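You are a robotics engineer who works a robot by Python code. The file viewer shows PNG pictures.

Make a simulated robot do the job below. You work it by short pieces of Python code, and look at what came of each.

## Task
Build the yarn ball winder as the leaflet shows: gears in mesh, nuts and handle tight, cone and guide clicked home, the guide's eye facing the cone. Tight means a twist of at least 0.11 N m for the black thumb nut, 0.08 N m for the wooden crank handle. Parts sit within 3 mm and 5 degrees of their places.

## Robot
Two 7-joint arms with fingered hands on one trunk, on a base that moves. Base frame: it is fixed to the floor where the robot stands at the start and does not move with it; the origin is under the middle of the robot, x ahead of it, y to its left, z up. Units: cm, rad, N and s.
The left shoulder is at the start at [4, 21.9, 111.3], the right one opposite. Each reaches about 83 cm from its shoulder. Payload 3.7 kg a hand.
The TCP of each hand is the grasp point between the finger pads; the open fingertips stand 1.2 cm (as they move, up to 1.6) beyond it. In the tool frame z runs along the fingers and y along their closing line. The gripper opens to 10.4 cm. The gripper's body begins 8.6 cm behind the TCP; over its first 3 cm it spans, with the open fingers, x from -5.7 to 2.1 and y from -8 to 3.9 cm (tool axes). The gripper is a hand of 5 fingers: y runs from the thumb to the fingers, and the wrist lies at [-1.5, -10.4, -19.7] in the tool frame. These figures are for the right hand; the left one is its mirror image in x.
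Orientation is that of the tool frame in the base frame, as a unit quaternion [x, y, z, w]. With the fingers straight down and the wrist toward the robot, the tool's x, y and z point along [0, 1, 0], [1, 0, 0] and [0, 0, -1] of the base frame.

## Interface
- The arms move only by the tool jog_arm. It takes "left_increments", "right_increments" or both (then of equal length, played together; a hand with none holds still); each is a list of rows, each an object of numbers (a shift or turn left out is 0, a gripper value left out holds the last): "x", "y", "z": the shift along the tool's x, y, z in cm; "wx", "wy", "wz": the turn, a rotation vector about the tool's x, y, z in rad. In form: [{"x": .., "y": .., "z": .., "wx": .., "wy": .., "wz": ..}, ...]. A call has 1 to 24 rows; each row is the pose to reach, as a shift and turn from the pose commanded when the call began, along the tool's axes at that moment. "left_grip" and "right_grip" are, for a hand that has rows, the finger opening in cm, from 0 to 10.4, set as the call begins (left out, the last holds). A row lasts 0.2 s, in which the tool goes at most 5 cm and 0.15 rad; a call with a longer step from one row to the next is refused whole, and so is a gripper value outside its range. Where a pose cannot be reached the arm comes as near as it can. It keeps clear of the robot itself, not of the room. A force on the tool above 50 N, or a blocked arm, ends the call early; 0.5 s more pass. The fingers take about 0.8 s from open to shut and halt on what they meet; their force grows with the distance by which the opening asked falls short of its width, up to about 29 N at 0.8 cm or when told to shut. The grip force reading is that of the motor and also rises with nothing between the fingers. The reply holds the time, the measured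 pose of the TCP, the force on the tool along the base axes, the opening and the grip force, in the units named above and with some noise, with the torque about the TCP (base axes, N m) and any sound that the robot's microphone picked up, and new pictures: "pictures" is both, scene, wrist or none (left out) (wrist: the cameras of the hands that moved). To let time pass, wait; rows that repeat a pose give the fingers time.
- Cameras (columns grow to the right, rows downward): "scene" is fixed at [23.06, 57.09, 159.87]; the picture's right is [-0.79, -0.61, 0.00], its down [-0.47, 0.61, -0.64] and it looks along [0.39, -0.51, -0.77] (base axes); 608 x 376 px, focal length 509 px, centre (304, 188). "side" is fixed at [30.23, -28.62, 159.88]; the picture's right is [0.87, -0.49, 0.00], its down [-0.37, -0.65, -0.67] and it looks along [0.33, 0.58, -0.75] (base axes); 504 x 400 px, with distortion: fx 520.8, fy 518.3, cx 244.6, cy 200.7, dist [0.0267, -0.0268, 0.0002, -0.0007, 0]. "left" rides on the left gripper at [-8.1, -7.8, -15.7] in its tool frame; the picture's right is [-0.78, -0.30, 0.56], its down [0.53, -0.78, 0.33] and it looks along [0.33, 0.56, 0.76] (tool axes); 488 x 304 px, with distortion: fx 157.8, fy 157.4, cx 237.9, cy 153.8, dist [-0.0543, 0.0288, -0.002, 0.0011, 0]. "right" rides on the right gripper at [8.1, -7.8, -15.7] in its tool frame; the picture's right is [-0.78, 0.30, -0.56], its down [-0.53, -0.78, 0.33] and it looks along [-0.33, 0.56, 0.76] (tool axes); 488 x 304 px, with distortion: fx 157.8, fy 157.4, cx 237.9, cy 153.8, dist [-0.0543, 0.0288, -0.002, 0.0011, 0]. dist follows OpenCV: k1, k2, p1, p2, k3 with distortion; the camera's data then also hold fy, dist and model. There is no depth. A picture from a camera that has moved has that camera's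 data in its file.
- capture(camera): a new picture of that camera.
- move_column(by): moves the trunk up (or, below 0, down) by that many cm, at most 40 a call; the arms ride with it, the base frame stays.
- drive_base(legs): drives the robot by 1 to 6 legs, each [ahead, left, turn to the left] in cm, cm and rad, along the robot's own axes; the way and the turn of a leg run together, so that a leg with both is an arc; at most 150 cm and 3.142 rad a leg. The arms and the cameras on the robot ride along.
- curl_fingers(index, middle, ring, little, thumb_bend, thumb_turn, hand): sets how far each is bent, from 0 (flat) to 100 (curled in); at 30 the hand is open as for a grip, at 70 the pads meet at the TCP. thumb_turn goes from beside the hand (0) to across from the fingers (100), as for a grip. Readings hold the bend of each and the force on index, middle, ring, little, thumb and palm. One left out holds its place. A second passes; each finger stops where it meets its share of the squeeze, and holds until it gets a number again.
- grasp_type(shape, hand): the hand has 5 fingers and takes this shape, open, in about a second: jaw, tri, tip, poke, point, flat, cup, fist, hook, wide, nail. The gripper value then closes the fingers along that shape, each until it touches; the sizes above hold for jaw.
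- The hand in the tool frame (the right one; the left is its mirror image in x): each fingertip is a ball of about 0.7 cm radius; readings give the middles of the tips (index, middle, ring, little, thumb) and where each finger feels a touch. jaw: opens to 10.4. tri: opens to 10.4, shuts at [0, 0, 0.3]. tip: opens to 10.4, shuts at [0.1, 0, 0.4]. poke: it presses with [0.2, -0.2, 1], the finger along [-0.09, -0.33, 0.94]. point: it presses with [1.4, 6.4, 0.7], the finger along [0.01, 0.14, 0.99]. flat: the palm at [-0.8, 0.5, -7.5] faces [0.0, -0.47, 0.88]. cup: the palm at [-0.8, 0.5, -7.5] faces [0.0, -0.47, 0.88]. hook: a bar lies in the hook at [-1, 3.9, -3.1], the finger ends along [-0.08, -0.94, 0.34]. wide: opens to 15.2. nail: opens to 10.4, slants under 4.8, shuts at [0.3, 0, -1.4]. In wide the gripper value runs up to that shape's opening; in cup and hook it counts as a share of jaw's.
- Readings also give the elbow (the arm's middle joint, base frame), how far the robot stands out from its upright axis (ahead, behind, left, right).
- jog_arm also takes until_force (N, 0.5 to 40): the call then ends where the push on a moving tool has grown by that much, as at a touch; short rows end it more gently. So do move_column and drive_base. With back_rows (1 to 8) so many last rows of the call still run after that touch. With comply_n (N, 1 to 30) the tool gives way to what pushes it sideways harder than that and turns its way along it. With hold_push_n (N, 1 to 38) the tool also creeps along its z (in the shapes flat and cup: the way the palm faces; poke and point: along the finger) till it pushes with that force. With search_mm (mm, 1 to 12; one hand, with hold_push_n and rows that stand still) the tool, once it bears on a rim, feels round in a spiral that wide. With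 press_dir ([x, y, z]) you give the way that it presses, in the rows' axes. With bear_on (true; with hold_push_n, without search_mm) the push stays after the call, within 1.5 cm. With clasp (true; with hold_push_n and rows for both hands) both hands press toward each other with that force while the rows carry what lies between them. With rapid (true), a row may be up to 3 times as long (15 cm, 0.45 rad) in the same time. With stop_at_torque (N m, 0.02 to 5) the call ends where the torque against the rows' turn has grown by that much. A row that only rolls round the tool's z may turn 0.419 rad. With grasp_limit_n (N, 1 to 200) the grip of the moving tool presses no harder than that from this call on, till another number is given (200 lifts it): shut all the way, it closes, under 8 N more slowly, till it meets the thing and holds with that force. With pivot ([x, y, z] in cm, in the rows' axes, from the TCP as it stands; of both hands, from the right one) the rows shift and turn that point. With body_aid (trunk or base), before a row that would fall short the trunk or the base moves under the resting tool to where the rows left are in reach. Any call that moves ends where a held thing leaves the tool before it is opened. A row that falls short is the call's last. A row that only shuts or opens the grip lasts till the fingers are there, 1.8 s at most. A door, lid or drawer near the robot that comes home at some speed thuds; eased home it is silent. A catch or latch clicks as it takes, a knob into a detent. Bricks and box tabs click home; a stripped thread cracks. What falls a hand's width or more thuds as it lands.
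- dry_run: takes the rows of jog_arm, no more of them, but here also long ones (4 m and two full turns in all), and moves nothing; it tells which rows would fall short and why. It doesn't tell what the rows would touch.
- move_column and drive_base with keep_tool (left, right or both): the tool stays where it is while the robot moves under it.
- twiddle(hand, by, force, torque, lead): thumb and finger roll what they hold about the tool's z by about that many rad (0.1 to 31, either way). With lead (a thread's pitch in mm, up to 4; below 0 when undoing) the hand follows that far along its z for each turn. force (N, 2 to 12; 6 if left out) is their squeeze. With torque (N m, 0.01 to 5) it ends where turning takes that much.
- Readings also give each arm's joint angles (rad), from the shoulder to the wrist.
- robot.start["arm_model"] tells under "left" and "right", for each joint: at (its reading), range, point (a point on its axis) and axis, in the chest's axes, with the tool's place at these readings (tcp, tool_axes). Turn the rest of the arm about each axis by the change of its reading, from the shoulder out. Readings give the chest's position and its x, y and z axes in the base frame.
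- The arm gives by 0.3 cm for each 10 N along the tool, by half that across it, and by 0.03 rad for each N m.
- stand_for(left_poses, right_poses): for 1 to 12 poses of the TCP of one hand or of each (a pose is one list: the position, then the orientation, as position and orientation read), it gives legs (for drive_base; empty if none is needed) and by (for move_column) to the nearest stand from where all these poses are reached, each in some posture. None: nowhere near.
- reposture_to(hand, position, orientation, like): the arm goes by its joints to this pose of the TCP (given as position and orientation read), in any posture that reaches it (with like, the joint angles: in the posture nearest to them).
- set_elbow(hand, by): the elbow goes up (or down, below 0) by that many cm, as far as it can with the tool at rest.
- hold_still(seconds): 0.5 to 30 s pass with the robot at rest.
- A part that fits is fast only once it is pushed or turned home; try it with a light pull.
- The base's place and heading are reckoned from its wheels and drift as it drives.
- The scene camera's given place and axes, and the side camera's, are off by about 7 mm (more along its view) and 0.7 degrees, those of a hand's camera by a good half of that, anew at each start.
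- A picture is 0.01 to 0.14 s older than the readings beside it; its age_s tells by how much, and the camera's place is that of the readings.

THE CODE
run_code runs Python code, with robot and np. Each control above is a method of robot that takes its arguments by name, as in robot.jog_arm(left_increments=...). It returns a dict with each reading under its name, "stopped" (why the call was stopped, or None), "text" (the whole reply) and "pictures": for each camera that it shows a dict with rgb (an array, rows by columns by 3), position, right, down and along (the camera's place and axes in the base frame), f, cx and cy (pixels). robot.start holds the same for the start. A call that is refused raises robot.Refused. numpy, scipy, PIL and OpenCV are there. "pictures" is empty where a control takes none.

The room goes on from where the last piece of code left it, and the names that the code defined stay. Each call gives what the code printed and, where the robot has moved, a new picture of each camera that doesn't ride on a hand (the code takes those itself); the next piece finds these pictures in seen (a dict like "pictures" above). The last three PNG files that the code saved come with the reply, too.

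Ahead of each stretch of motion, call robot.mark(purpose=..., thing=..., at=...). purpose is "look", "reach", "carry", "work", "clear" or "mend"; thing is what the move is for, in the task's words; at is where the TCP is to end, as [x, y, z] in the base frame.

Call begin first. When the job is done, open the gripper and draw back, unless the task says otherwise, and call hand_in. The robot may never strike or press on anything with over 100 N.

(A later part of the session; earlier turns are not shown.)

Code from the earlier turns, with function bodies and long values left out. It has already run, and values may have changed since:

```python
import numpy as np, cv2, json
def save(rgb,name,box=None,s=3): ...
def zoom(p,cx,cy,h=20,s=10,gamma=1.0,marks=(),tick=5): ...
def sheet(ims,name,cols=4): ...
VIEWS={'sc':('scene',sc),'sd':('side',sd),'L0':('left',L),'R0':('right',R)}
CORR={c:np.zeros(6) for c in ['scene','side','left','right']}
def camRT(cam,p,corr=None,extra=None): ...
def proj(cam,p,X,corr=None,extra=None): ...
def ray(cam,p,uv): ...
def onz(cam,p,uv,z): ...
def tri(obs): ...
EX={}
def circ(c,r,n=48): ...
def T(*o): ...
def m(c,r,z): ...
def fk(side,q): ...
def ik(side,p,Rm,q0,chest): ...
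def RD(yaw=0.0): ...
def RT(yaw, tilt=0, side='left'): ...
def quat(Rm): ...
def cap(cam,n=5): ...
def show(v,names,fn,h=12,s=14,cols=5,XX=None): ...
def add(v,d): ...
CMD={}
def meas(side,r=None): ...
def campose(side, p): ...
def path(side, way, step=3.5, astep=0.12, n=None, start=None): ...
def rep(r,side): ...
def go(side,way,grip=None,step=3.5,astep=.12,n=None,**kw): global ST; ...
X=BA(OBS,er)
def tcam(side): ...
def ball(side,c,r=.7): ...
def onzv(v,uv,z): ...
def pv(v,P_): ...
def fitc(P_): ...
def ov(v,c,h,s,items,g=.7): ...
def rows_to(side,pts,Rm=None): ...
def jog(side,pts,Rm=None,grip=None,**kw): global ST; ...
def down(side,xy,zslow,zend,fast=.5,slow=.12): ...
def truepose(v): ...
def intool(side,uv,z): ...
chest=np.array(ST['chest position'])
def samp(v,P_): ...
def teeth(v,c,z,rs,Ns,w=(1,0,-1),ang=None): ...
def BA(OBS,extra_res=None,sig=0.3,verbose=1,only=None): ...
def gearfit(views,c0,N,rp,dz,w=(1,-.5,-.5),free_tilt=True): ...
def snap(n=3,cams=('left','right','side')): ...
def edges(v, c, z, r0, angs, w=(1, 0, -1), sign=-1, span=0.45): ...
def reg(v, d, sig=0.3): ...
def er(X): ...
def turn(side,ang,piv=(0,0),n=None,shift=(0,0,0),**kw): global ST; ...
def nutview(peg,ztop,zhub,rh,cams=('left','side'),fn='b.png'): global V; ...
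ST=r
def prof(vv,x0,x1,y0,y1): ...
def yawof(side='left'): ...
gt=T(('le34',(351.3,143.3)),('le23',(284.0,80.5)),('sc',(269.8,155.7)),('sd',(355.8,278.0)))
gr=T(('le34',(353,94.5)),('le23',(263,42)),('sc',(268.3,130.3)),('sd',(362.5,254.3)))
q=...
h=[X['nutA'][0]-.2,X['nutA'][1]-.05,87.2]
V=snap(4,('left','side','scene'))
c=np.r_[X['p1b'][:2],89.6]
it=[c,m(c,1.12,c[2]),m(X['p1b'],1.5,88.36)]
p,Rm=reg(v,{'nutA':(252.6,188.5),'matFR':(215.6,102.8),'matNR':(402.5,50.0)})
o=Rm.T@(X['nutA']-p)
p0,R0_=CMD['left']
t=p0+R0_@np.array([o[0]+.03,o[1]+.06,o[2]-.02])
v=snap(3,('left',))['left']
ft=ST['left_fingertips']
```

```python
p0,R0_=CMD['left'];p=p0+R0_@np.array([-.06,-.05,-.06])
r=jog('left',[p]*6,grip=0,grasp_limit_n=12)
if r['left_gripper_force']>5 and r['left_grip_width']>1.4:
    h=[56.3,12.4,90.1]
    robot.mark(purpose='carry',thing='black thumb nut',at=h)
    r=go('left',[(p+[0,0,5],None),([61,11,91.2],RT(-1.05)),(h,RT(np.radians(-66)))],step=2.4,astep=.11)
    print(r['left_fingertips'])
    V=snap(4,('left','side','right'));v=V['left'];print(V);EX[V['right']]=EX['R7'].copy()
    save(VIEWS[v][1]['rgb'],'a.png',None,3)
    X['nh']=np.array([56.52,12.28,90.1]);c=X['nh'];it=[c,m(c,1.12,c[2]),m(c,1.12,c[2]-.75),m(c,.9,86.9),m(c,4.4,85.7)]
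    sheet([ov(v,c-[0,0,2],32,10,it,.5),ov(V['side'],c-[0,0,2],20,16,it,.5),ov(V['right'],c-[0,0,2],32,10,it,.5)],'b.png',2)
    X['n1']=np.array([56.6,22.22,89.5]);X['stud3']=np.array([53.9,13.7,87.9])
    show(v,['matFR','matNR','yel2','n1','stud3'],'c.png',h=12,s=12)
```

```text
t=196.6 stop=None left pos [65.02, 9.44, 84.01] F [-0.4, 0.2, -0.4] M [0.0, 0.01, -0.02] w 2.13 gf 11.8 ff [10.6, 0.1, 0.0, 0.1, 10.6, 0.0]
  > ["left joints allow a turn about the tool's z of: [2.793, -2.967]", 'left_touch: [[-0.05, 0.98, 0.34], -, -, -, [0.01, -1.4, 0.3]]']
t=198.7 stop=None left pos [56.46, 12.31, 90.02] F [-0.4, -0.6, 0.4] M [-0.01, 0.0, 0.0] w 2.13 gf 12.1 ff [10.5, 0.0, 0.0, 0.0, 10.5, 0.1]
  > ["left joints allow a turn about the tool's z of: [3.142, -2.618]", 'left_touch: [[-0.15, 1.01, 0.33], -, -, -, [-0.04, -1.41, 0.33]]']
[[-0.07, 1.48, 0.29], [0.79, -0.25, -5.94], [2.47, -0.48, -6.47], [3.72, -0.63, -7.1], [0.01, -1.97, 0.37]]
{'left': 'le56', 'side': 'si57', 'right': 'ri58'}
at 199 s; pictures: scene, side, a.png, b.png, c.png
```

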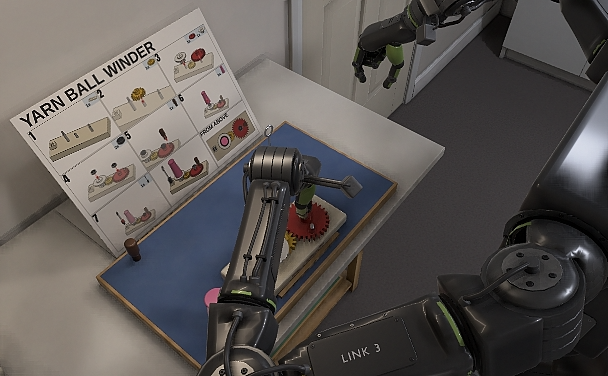

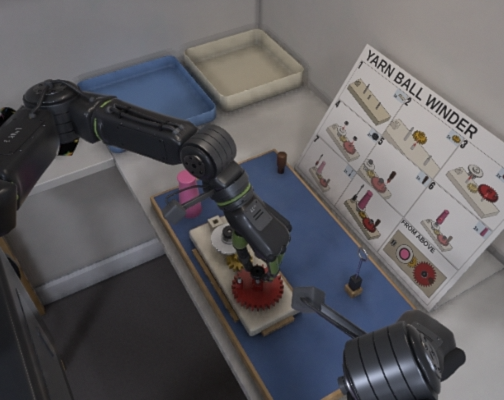

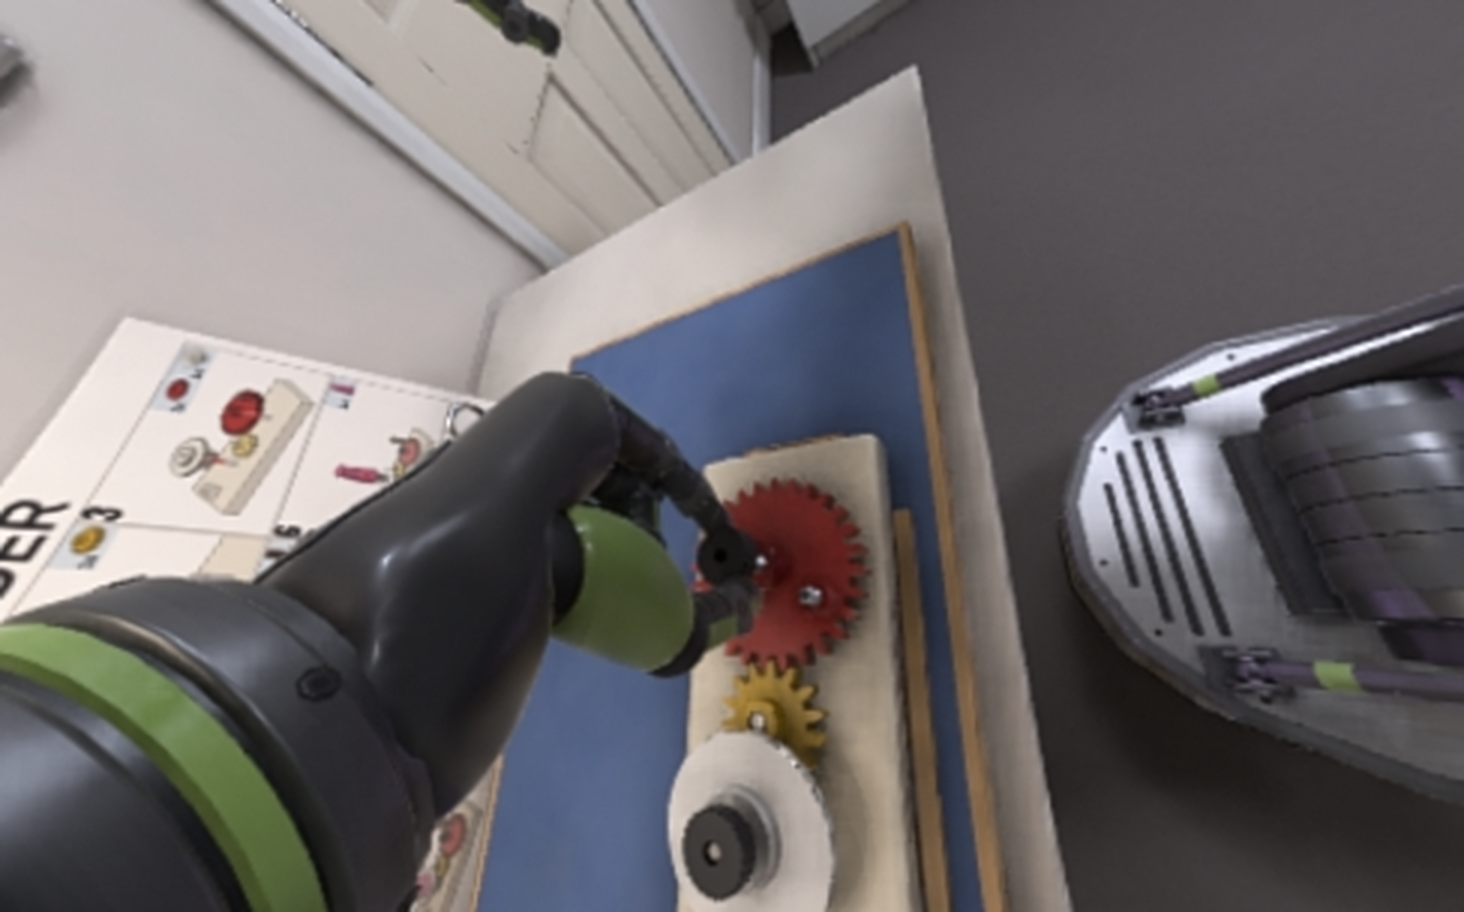

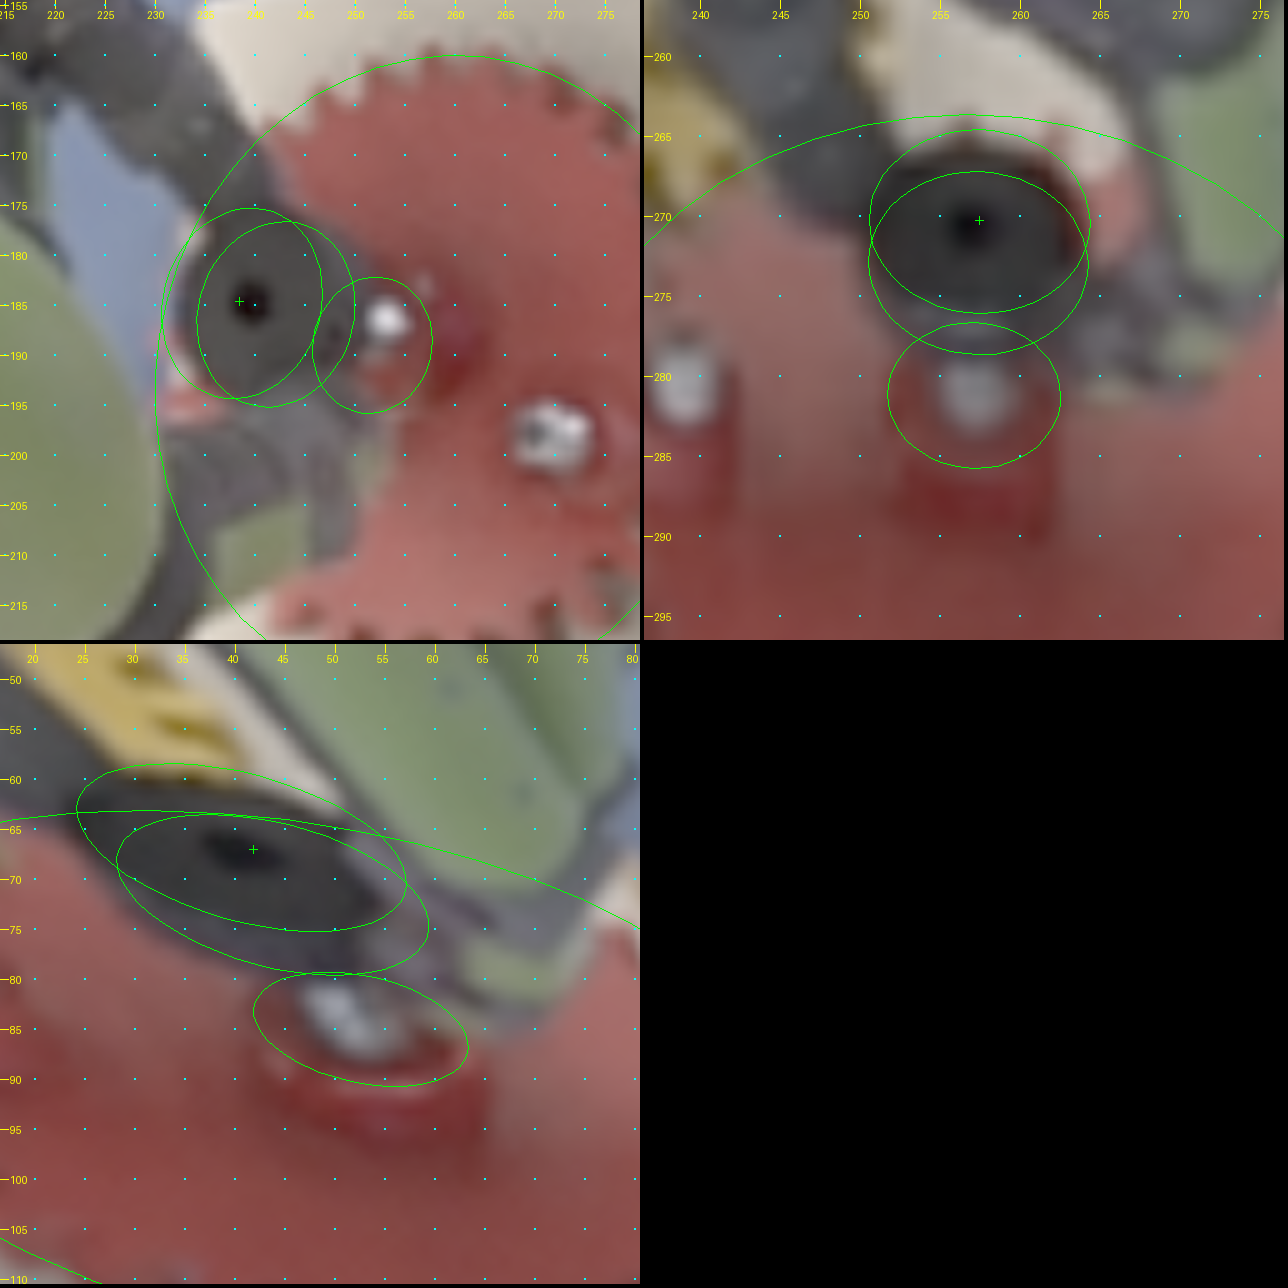

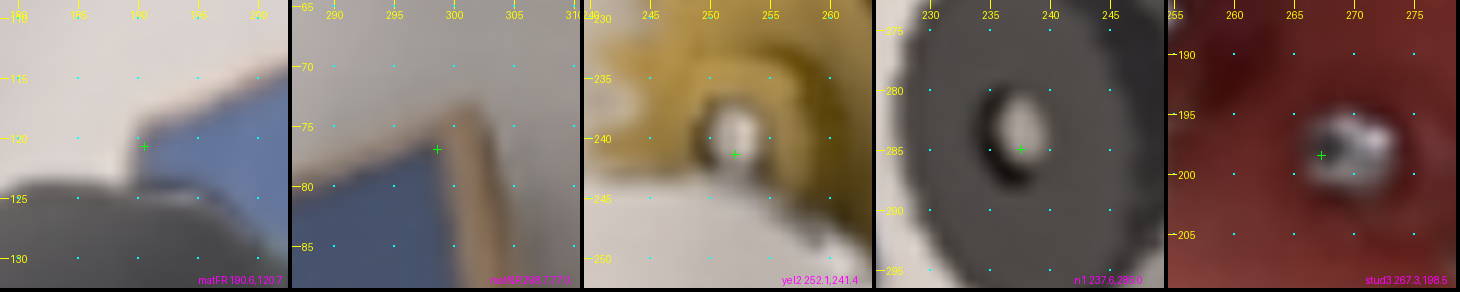

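```python
def Tx(*o):
    A=np.zeros((3,3));b=np.zeros(3);rs=[]
    for v,uv in o:
        cam,p=VIEWS[v];sv=CORR[cam].copy();CORR[cam]=sv+EX.get(v,0);t,d=ray(cam,p,uv);CORR[cam]=sv
        rs.append((t,d[0]))
    x=np.array([57,15,88.])
    for it in range(2):
        A=np.zeros((3,3));b=np.zeros(3)
        for (t,d),(v,_) in zip(rs,o):
            w=(VIEWS[v][1]['f']/np.linalg.norm(x-t))**2;M=w*(np.eye(3)-np.outer(d,d));A+=M;b+=M@t
        x=np.linalg.solve(A,b)
    print('  tri',x.round(2),[(pv(v,x)-uv).round(1).tolist() for v,uv in o]);return x
p,Rm=reg(v,{'matFR':(190.8,119.9),'matNR':(299.0,76.0),'yel2':(251.8,239.7)})
nh=Tx((v,(239.5,184.9)),(V['side'],(256.9,270.8)),(V['right'],(40.5,67.4)))
pg=Tx((v,(252.8,187.2)),(V['side'],(257.2,281.3)),(V['right'],(52.8,85.5)))
print(Rm.T@(nh-p))
```

```text
res [-0.  -0.  -0.1  0.   0.1  0.1] ex [ 0.021  0.144 -0.037 -0.002 -0.001 -0.002]
true [56.47 12.2  90.1 ] cmd [56.3 12.4 90.1] [ 0.  -0.1  0.3]
  tri [56.5  12.44 89.85] [[0.2, -0.1], [-0.1, -0.3], [0.8, 0.1]]
  tri [56.44 12.25 86.85] [[-0.5, 0.1], [-0.4, 0.4], [-0.1, 0.2]]
[ 0.11972559 -0.19940899  0.24925673]
at 199 s; pictures: none, as the robot has not moved
```

```python
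p=CMD['left'][0].copy();xy=[p[0]-.02,p[1]-.18];z0=ST['left_position'][2]
robot.mark(purpose='carry',thing='black thumb nut',at=xy+[88.8])
zs=np.r_[89.9,89.65,np.arange(89.45,88.2,-.1)]
r=jog('left',[xy+[z] for z in zs],until_force=2.5)
print('travel',z0-r['left_position'][2],r['left_fingertips'])
nutview('p3t',88.7,86.9,.9,('left','side','right'))
EX[V['right']]=EX['R7'].copy()
```

```text
t=201.8 stop=stopped in row 13 (left hand): the force on the tool changed by as much as was asked; the commanded pose now lies on the row's line, as far along as the tool got left pos [56.36, 12.07, 88.8] F [-0.3, 1.1, 0.7] M [-0.02, 0.01, -0.03] w 1.95 gf 12.3 ff [9.6, 0.0, 0.1, 0.0, 11.0, 0.0]
  > ["left joints allow a turn about the tool's z of: [3.142, -2.618]", "stopped in row 13 (left hand): the force on the tool changed by as much as was asked; the commanded pose now lies on the row's line, as far along as the tool got", 'left_touch: [[0.02, 1.12, 0.39], -, -, -, [0.0, -1.32, 0.24]]']
travel 1.2199999999999989 [[-0.05, 1.57, 0.41], [0.79, -0.25, -5.94], [2.45, -0.42, -6.54], [3.72, -0.63, -7.1], [-0.02, -1.91, 0.2]]
at 202 s; pictures: scene, side, b.png
```

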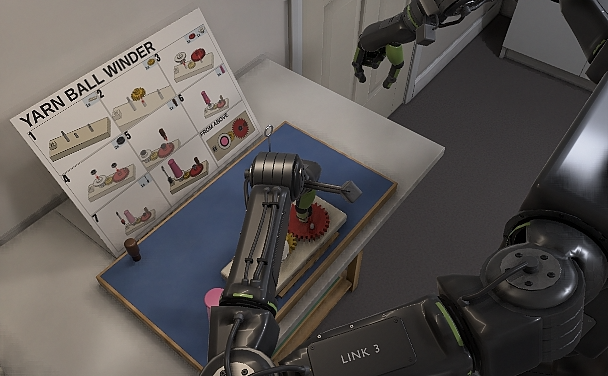

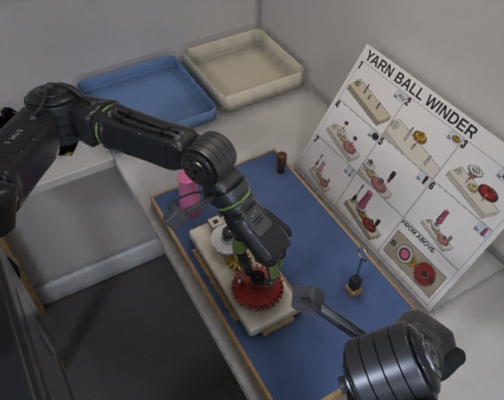

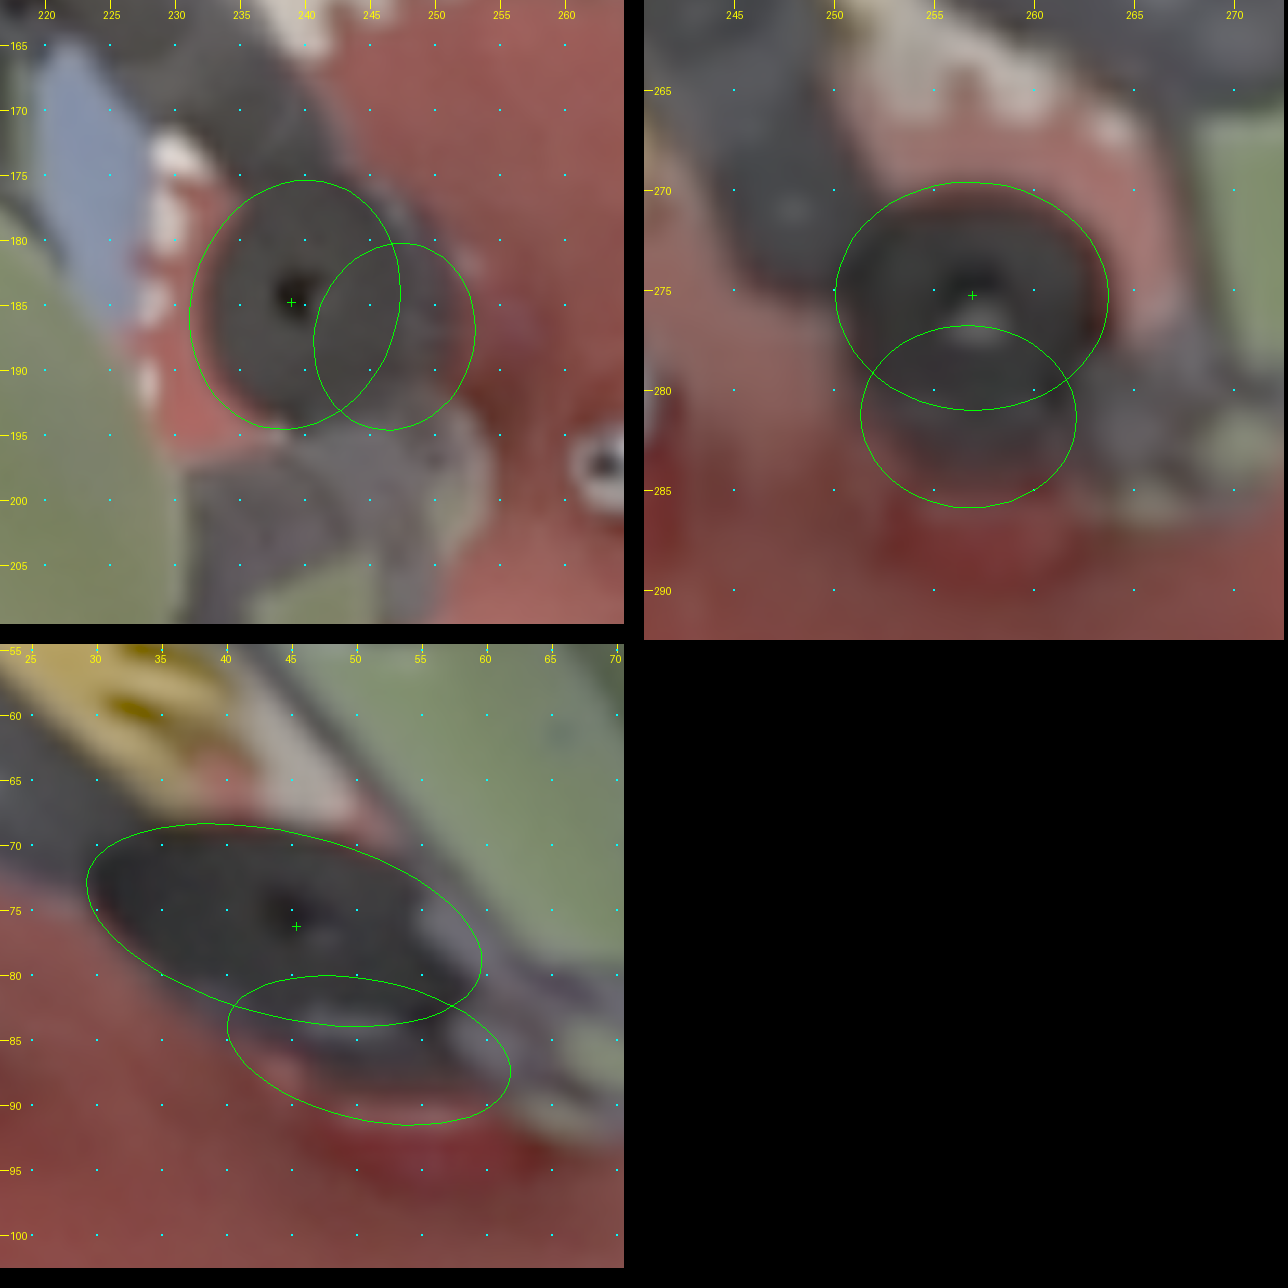

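```python
robot.mark(purpose='work',thing='black thumb nut',at=[56.36,12.1,88.4])
r=turn('left',0.8,piv=(.05,-.2),hold_push_n=3)
nutview('p3t',88.4,86.9,.9,('left','side','right'),'a.png');V1=dict(V)
r=robot.twiddle(hand='left',by=7,force=8,torque=0.06,lead=1.5);ST=r;CMD['left']=meas('left');rep(r,'left')
print(r['left_fingertips'])
nutview('p3t',88.4,86.9,.9,('left','side','right'),'b.png')
for k in (V1['side'],V['side']): print(k,prof(k,256,259,268,290))
```

```text
t=203.3 stop=None left pos [56.38, 12.28, 88.78] F [1.6, -0.9, 2.4] M [0.03, 0.0, 0.02] w 2.13 gf 11.8 ff [11.7, 0.0, 0.1, 0.1, 11.8, 0.1]
  > ["left joints allow a turn about the tool's z of: [2.269, -3.491]", 'left_touch: [[-0.09, 1.13, 0.4], -, -, -, [-0.14, -1.29, 0.16]]']
t=227.7 stop=None left pos [56.12, 12.13, 88.54] F [-0.1, 0.1, -0.2] M [0.01, -0.01, -0.02] w 3.25 gf 0.2 ff [0.1, 0.0, 0.0, 0.0, 0.0, 0.0]
  > ['fingers rolled: 6.964', 'strokes: 12']
[[0.0, 2.03, 0.31], [0.79, -0.27, -5.03], [2.56, -0.55, -5.84], [3.68, -0.71, -6.46], [-0.07, -2.23, 0.19]]
si63 268:29 269:49 270:63 271:62 272:61 273:59 274:57 275:59 276:61 277:61 278:60 279:58 280:60 281:62 282:63 283:58 284:45 285:39 286:41 287:56 288:65 289:54
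si66 268:25 269:28 270:48 271:62 272:63 273:63 274:63 275:63 276:62 277:64 278:65 279:64 280:65 281:64 282:62 283:63 284:62 285:63 286:60 287:49 288:44 289:41
at 228 s; pictures: scene, side, a.png, b.png
```

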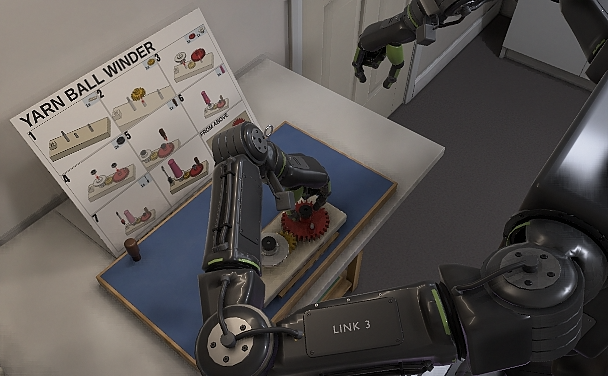

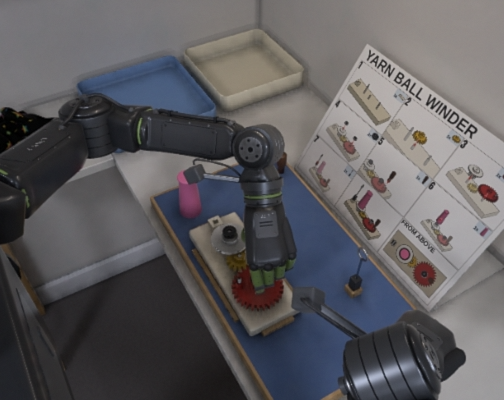

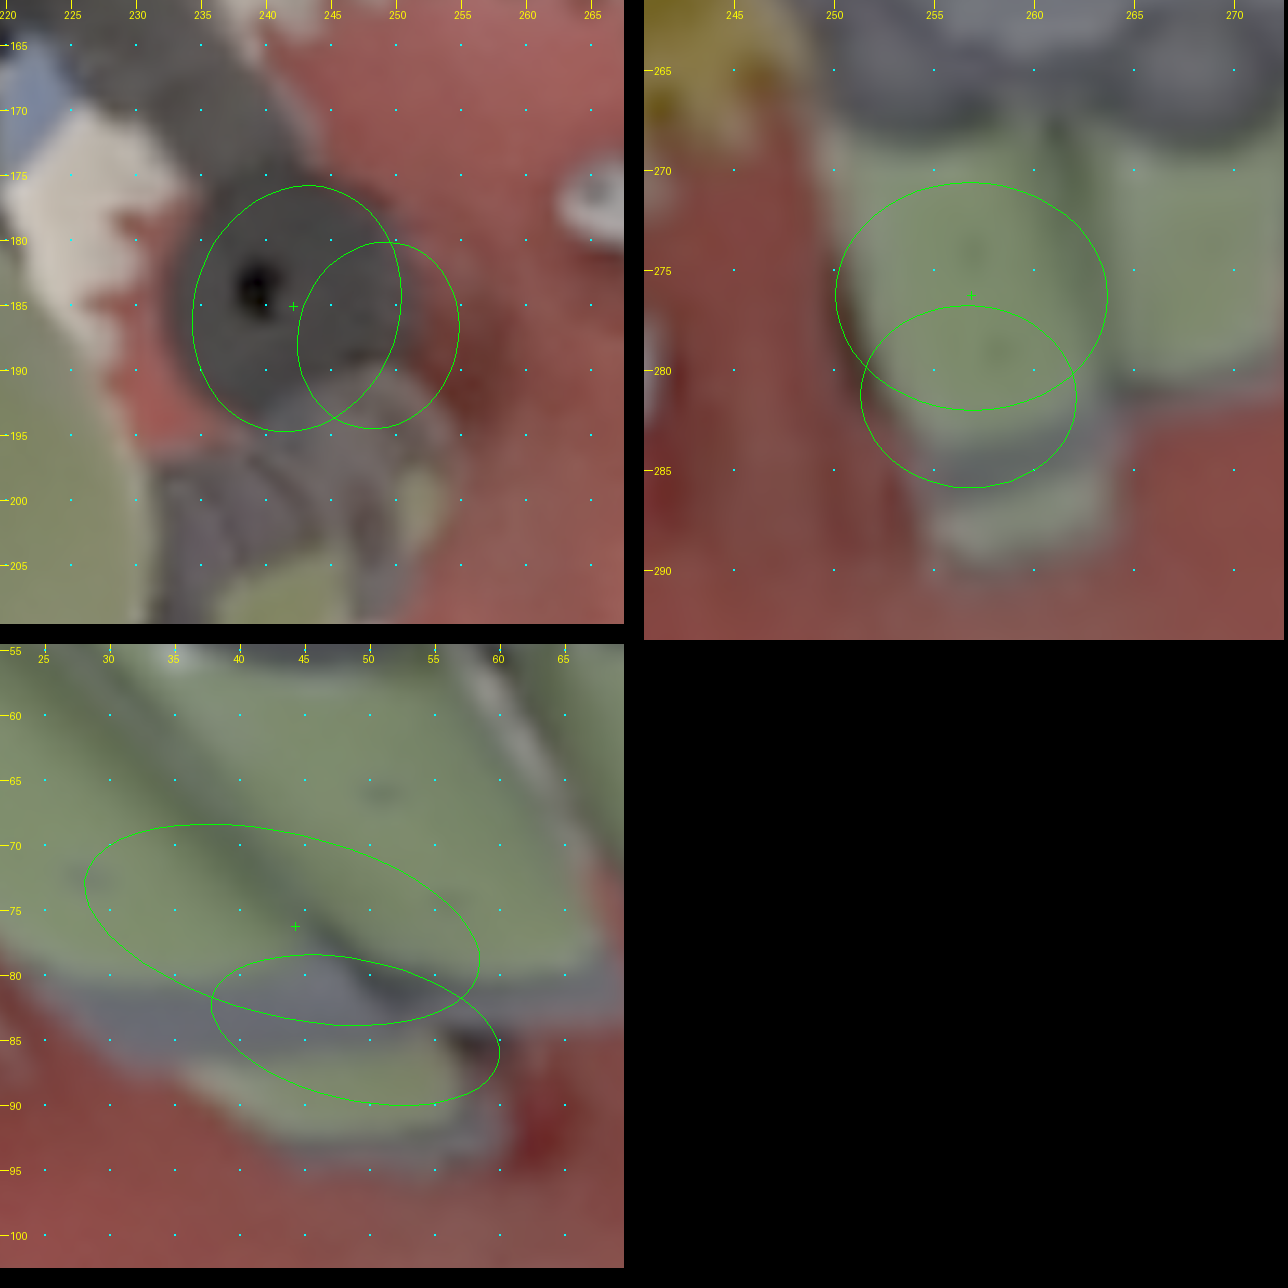

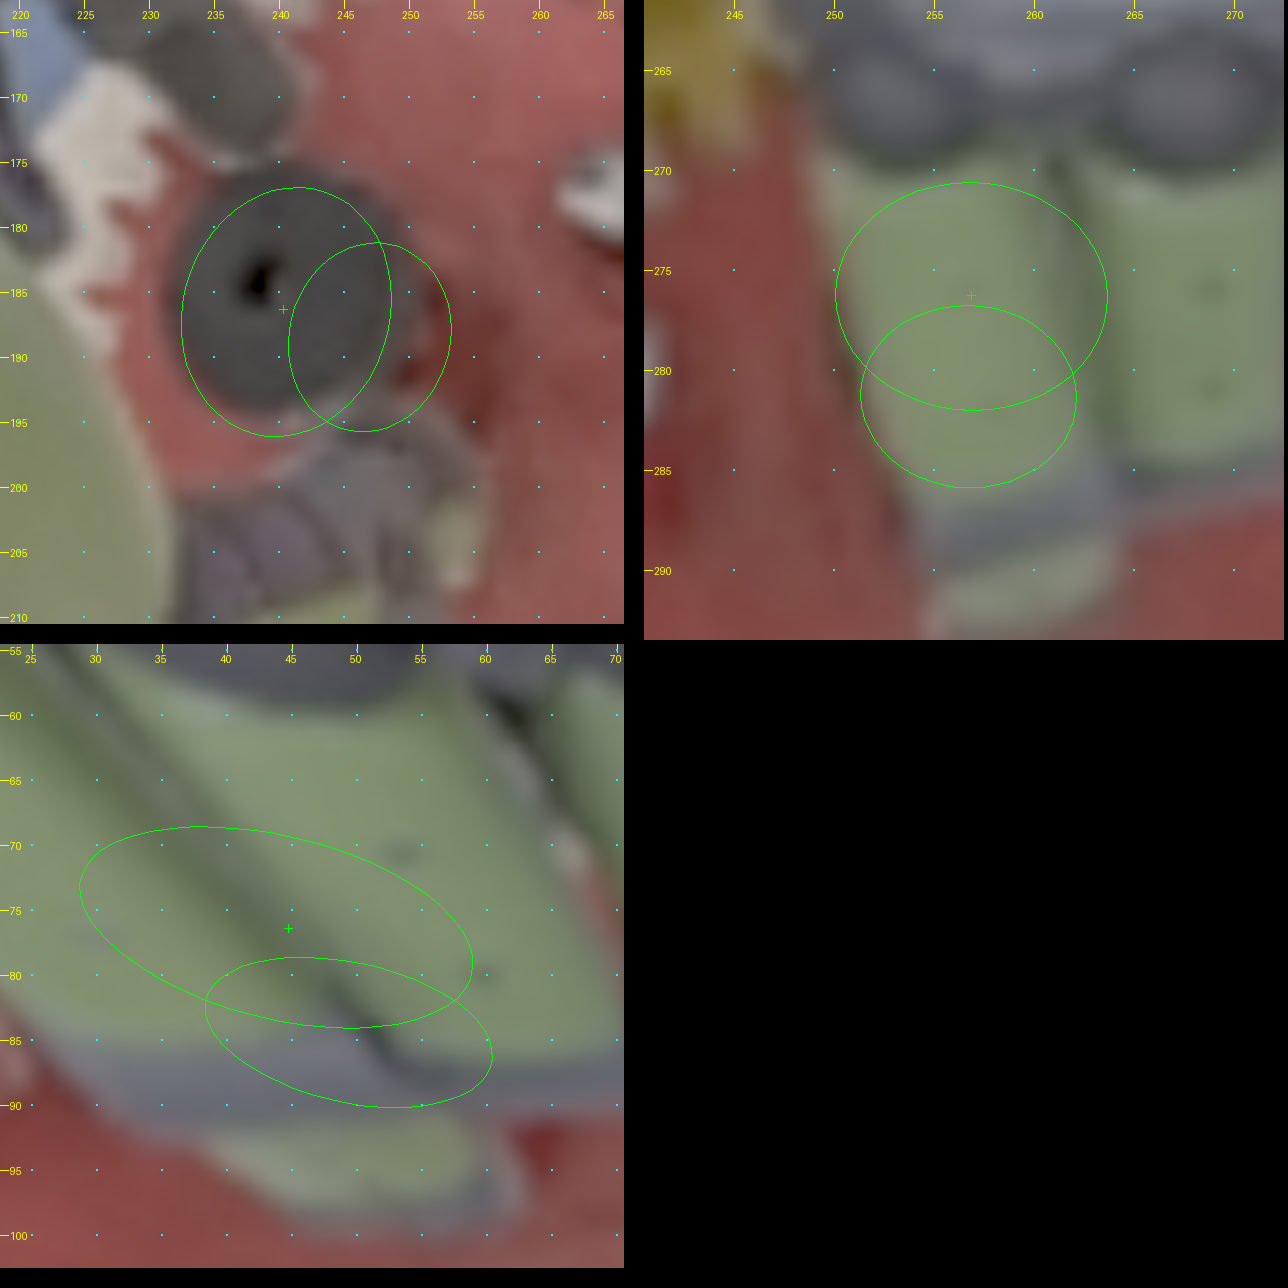

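```python
V2=snap(4,('left','scene'))
r=robot.twiddle(hand='left',by=17,force=8,torque=0.06,lead=0.8);ST=r;CMD['left']=meas('left');rep(r,'left')
print(r['left_fingertips'])
V=snap(4,('left','scene'))
sheet([zoom(VIEWS[k['left']][1],248,185,24,13,.5) for k in(V2,V)]+[zoom(VIEWS[k['scene']][1],305,214,14,22,.5) for k in(V2,V)],'a.png',2)
```

```text
t=260.2 stop=the twist at the wrist rose to the torque asked for left pos [56.32, 12.2, 88.4] F [0.0, -0.1, -0.4] M [-0.02, 0.0, 0.0] w 2.47 gf 0.0 ff [0.0, 0.0, 0.1, 0.0, 0.0, 0.0]
  > ['fingers rolled: 10.437', 'strokes: 15', 'stopped: the twist at the wrist rose to the torque asked for']
[[-0.93, 1.93, 0.45], [0.85, -0.26, -5.0], [2.56, -0.55, -5.84], [3.56, -0.82, -6.4], [0.76, -2.1, 0.28]]
at 260 s; pictures: scene, side, a.png
```

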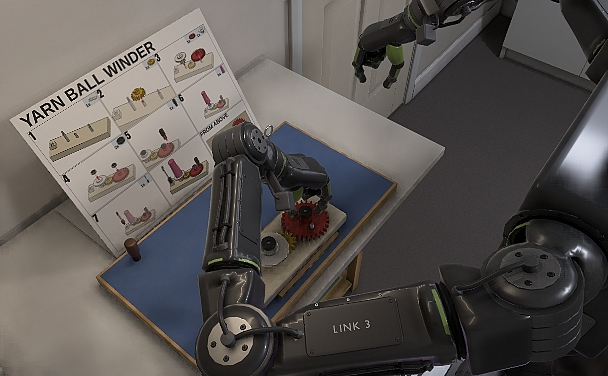

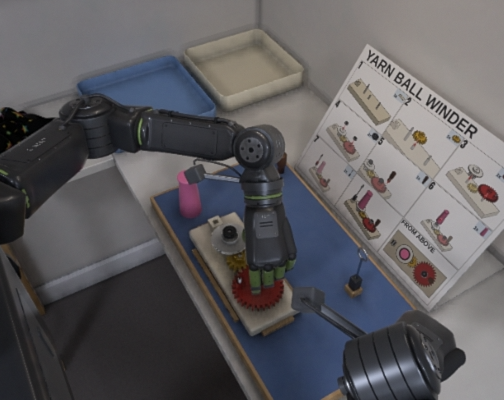

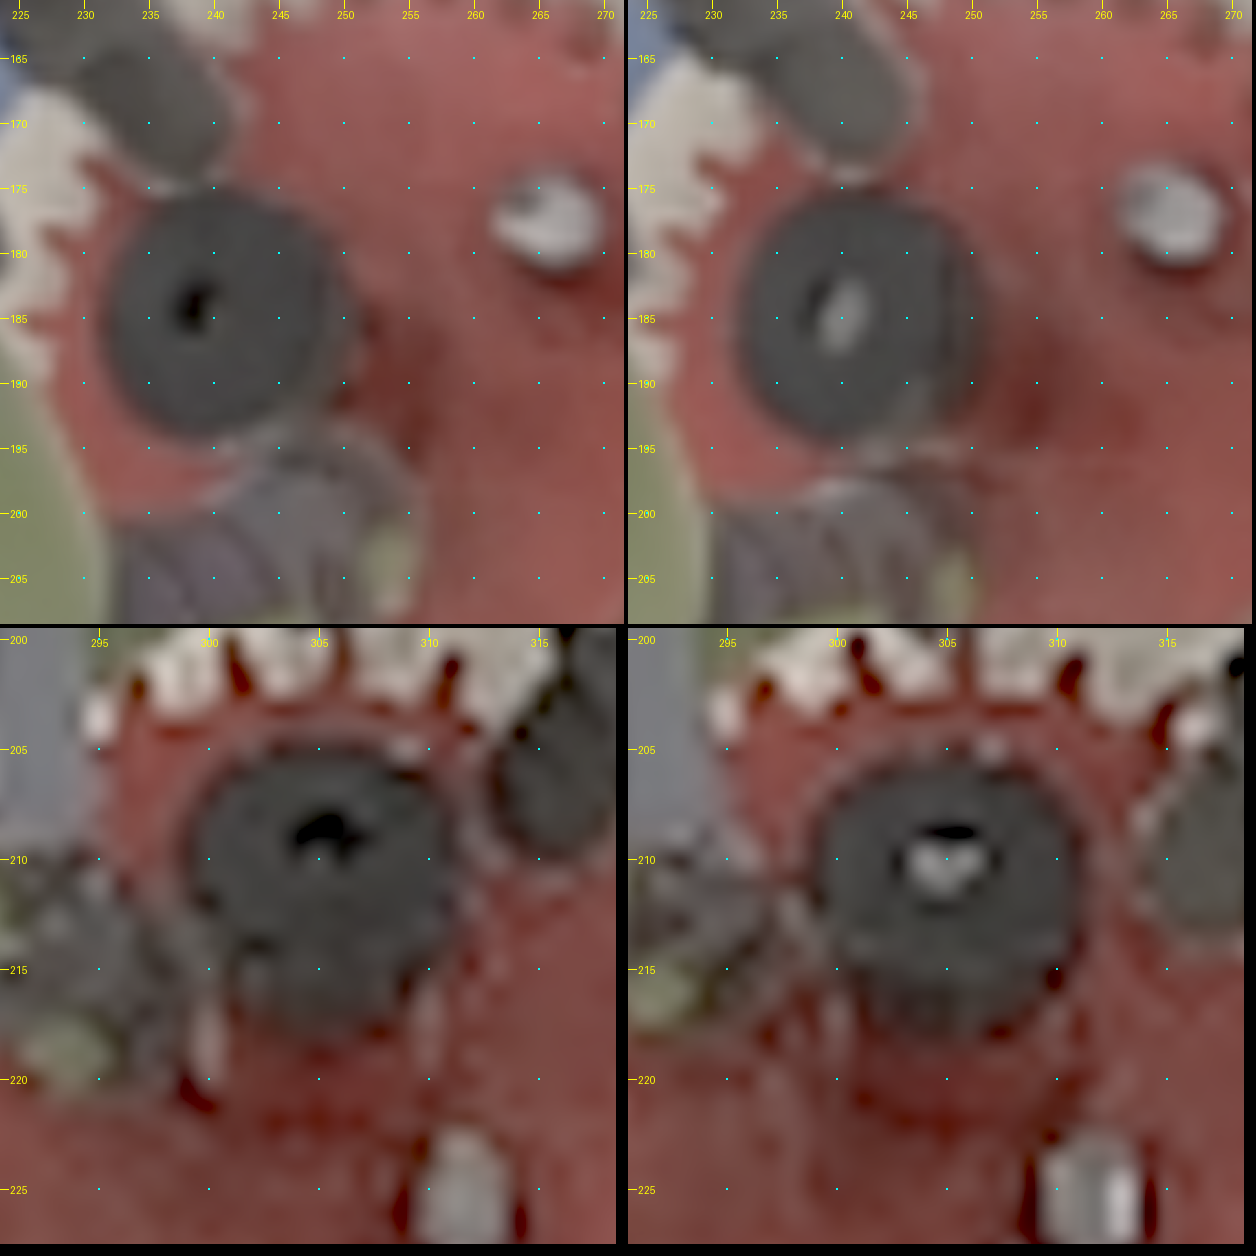

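```python
p0,R0_=CMD['left'];p=p0+R0_@np.array([.1,-.08,.1])
robot.mark(purpose='work',thing='black thumb nut',at=p.round(2).tolist())
r=jog('left',[p]*6,grip=0,grasp_limit_n=16)
print(r['left_fingertips'])
y0=yawof()
r=turn('left',1.2,piv=(0,-.1),n=15,stop_at_torque=0.16)
print('turned',y0-yawof(),r['left_fingertips'])
V=snap(3,('left','scene'))
sheet([zoom(VIEWS[V['left']][1],248,185,24,13,.5),zoom(VIEWS[V['scene']][1],305,214,14,22,.5)],'a.png',2)
```

```text
t=261.9 stop=None left pos [56.22, 12.25, 88.23] F [0.1, -1.1, -0.6] M [-0.03, -0.02, 0.03] w 1.93 gf 16.4 ff [15.5, 0.1, 0.0, 0.0, 14.7, 0.0]
  > ["left joints allow a turn about the tool's z of: [2.269, -3.491]", 'left_touch: [[-0.06, 1.06, 0.35], -, -, -, [0.05, -1.24, 0.24]]']
[[0.03, 1.46, 0.41], [0.8, -0.46, -5.5], [2.49, -0.69, -6.26], [3.6, -0.86, -6.77], [-0.01, -1.85, 0.29]]
t=266.0 stop=stopped in row 10 (left hand): the torque grew by the amount asked; the commanded pose is now the measured one left pos [56.04, 13.07, 88.27] F [-4.2, 13.0, 0.5] M [0.04, -0.01, -0.02] w 1.73 gf 16.0 ff [17.6, 0.0, 0.0, 0.1, 13.1, 0.0]
  > ["left joints allow a turn about the tool's z of: [1.571, -4.189]", 'stopped in row 10 (left hand): the torque grew by the amount asked; the commanded pose is now the measured one', 'left_touch: [[-0.05, 0.8, 0.33], -, -, -, [0.6, -1.08, 0.21]]']
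turned 0.7409999999999999 [[-0.34, 1.1, 0.24], [0.89, -0.33, -5.86], [2.5, -0.36, -6.5], [3.71, -0.54, -7.04], [0.48, -1.67, 0.24]]
at 266 s; pictures: scene, side, a.png
```

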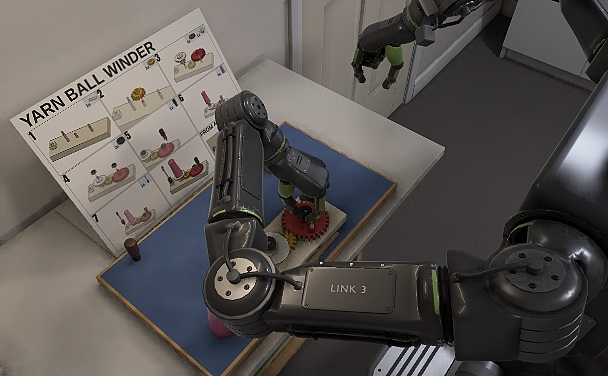

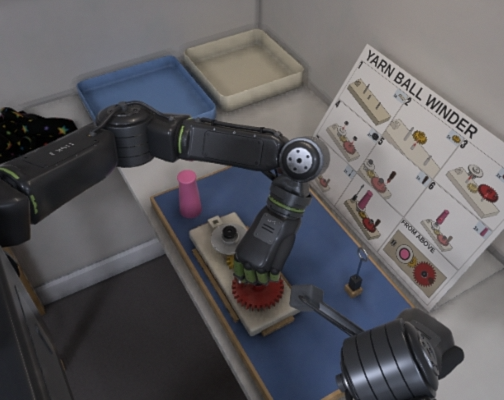

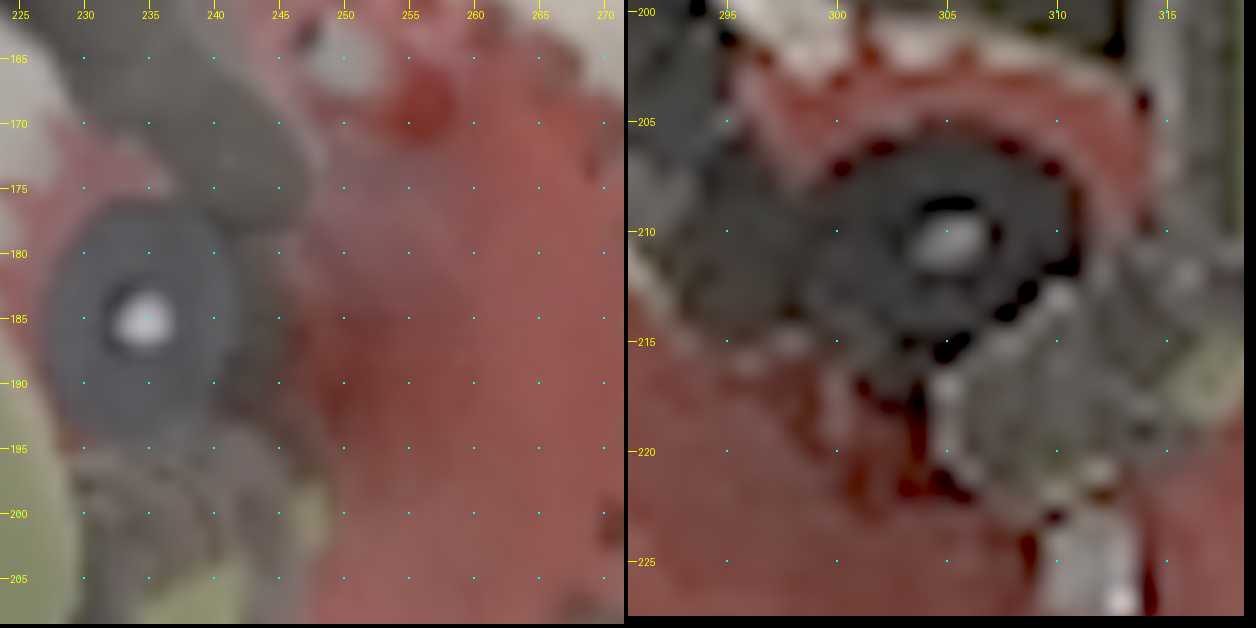

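```python
print(ST['left_joint angles'],ST['chest position'],ST['right_position'],yawof())
o=intool('left',(234.0,185.0),.2);print(o)
p0,R0_=CMD['left'];print(p0+R0_@o)
ax=np.array([56.33,12.38,88.25])
robot.mark(purpose='mend',thing='black thumb nut',at=ax.tolist())
y0=yawof();y1=np.radians(-68);n=13
pts=[p0+(ax-p0)*min(1,max(0,i-1)/3) for i in range(1,n+1)]
Rs=[RT(y0+(y1-y0)*max(0,i-2)/(n-2)) for i in range(1,n+1)]
r=jog('left',pts,Rm=Rs,grip=3.3)
print(r['left_joint angles'],r['chest position'])
V=snap(3,('left','side'));v=V['left'];ft=ST['left_fingertips']
zoom(VIEWS[v][1],244,183,28,16,.5,[ball('left',ft[0]),ball('left',ft[4]),proj('left',tcam('left'),circ([-.02,-.1,0.05],1.12)),proj('left',tcam('left'),[-.02,-.1,0.05])]).save('a.png')
```

```text
[1.295, 0.559, -1.295, 1.475, 1.963, -1.813, -1.712] [14.83, 0.1, 112.58] [60.07, -13.62, 99.91] -2.702
[0.82862937 0.13620517 0.2       ]
[56.2683286  12.26400289 88.06164166]
t=269.4 stop=None left pos [56.56, 11.59, 88.24] F [0.0, -0.5, 0.9] M [-0.01, 0.0, -0.01] w 3.37 gf 0.0 ff [0.0, 0.0, 0.1, 0.0, 0.1, 0.0]
  > ["left joints allow a turn about the tool's z of: [3.142, -2.618]"]
[1.19, 0.953, -1.269, 2.042, 1.473, -1.004, -0.169] [14.84, -0.11, 112.52]
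at 269 s; pictures: scene, side, a.png
```

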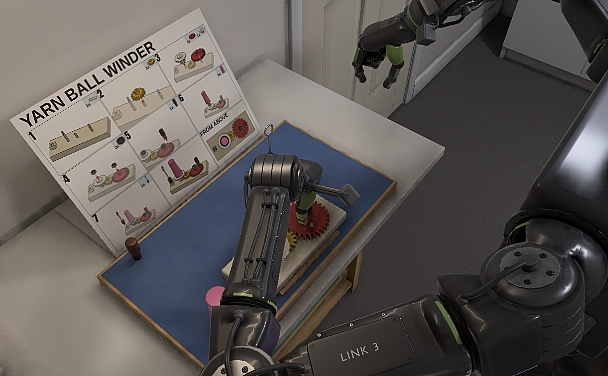

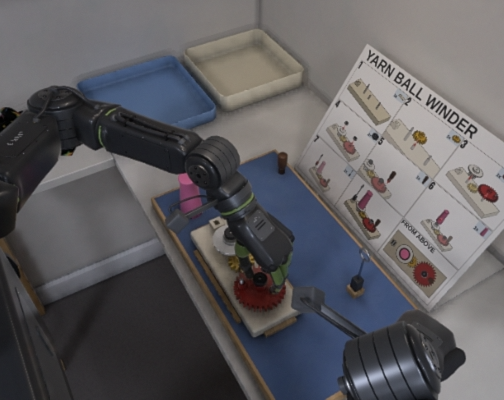

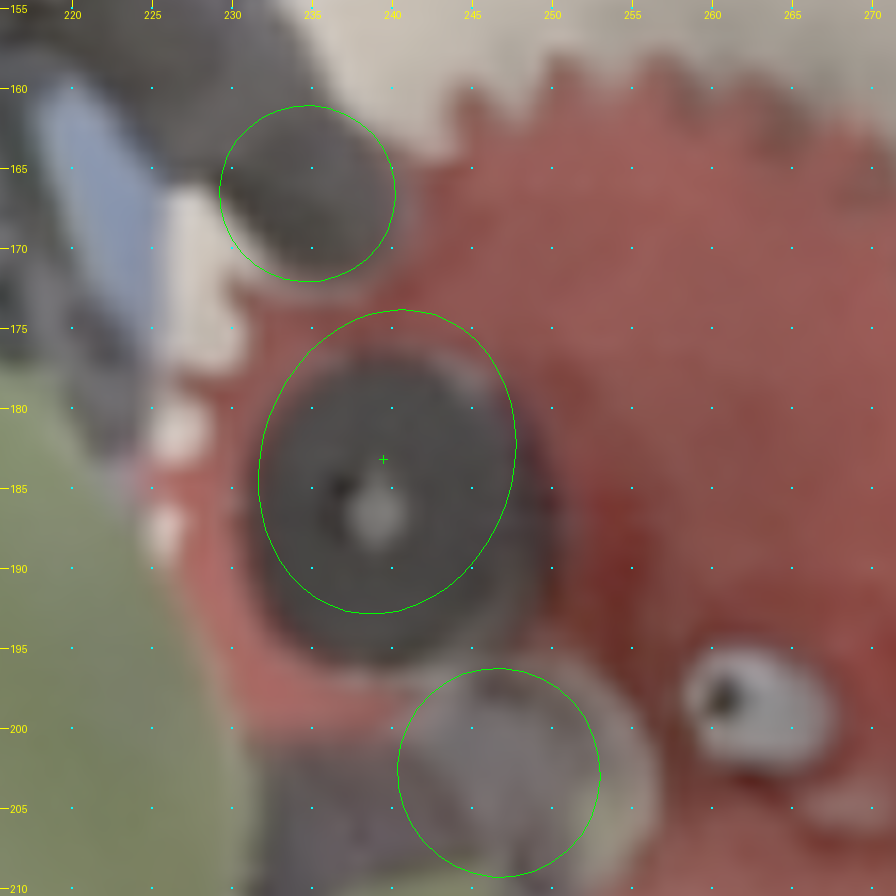

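```python
CMD['left']=(np.array(ST['left_position']),RT(y1))
o=intool('left',(238.3,186.1),.1);print(o)
p0,R0_=CMD['left'];p=p0+R0_@np.array([o[0]+.0,o[1]+.12,.05])
robot.mark(purpose='work',thing='black thumb nut',at=p.round(2).tolist())
r=jog('left',[p]*6,grip=0,grasp_limit_n=16)
print(r['left_fingertips'])
v=snap(2,('left',))['left'];zoom(VIEWS[v][1],244,183,24,13,.5).save('a.png')
y0=yawof()
if np.hypot(*r['left_contact_force'][:2])<6:
    r=turn('left',0.72,piv=(0,-.12),n=12,stop_at_torque=0.16)
    print('turned',y0-yawof(),r['left_fingertips'],r['chest position'])
    v=snap(2,('left',))['left'];zoom(VIEWS[v][1],244,183,24,13,.5).save('b.png')
```

```text
[ 0.27204561 -0.32100623  0.1       ]
t=271.9 stop=None left pos [56.68, 11.76, 88.27] F [2.0, 0.6, -0.1] M [-0.03, 0.02, 0.02] w 1.86 gf 12.7 ff [10.4, 0.0, 0.1, 0.1, 10.0, 0.0]
  > ["left joints allow a turn about the tool's z of: [3.142, -2.618]", 'left_touch: [[-0.22, 1.1, 0.4], -, -, -, [-0.15, -1.38, 0.33]]']
[[-0.14, 1.46, 0.43], [0.79, -0.19, -5.83], [2.51, -0.53, -6.5], [3.76, -0.6, -7.09], [-0.01, -1.92, 0.29]]
t=274.5 stop=stopped in row 10 (left hand): the torque grew by the amount asked; the commanded pose is now the measured one left pos [56.63, 11.72, 88.25] F [0.8, -0.6, -0.6] M [-0.02, -0.02, 0.15] w 1.86 gf 16.3 ff [16.6, 0.0, 0.1, 0.0, 15.5, 0.1]
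  > ["left joints allow a turn about the tool's z of: [2.618, -3.142]", 'stopped in row 10 (left hand): the torque grew by the amount asked; the commanded pose is now the measured one', 'left_touch: [[-0.38, 1.03, 0.43], -, -, -, [-0.29, -1.39, 0.3]]']
turned 0.5310000000000001 [[-0.34, 1.56, 0.4], [0.79, -0.19, -5.83], [2.51, -0.53, -6.5], [3.76, -0.6, -7.09], [-0.38, -1.76, 0.3]] [14.98, -0.14, 112.51]
at 274 s; pictures: scene, side, a.png, b.png
```

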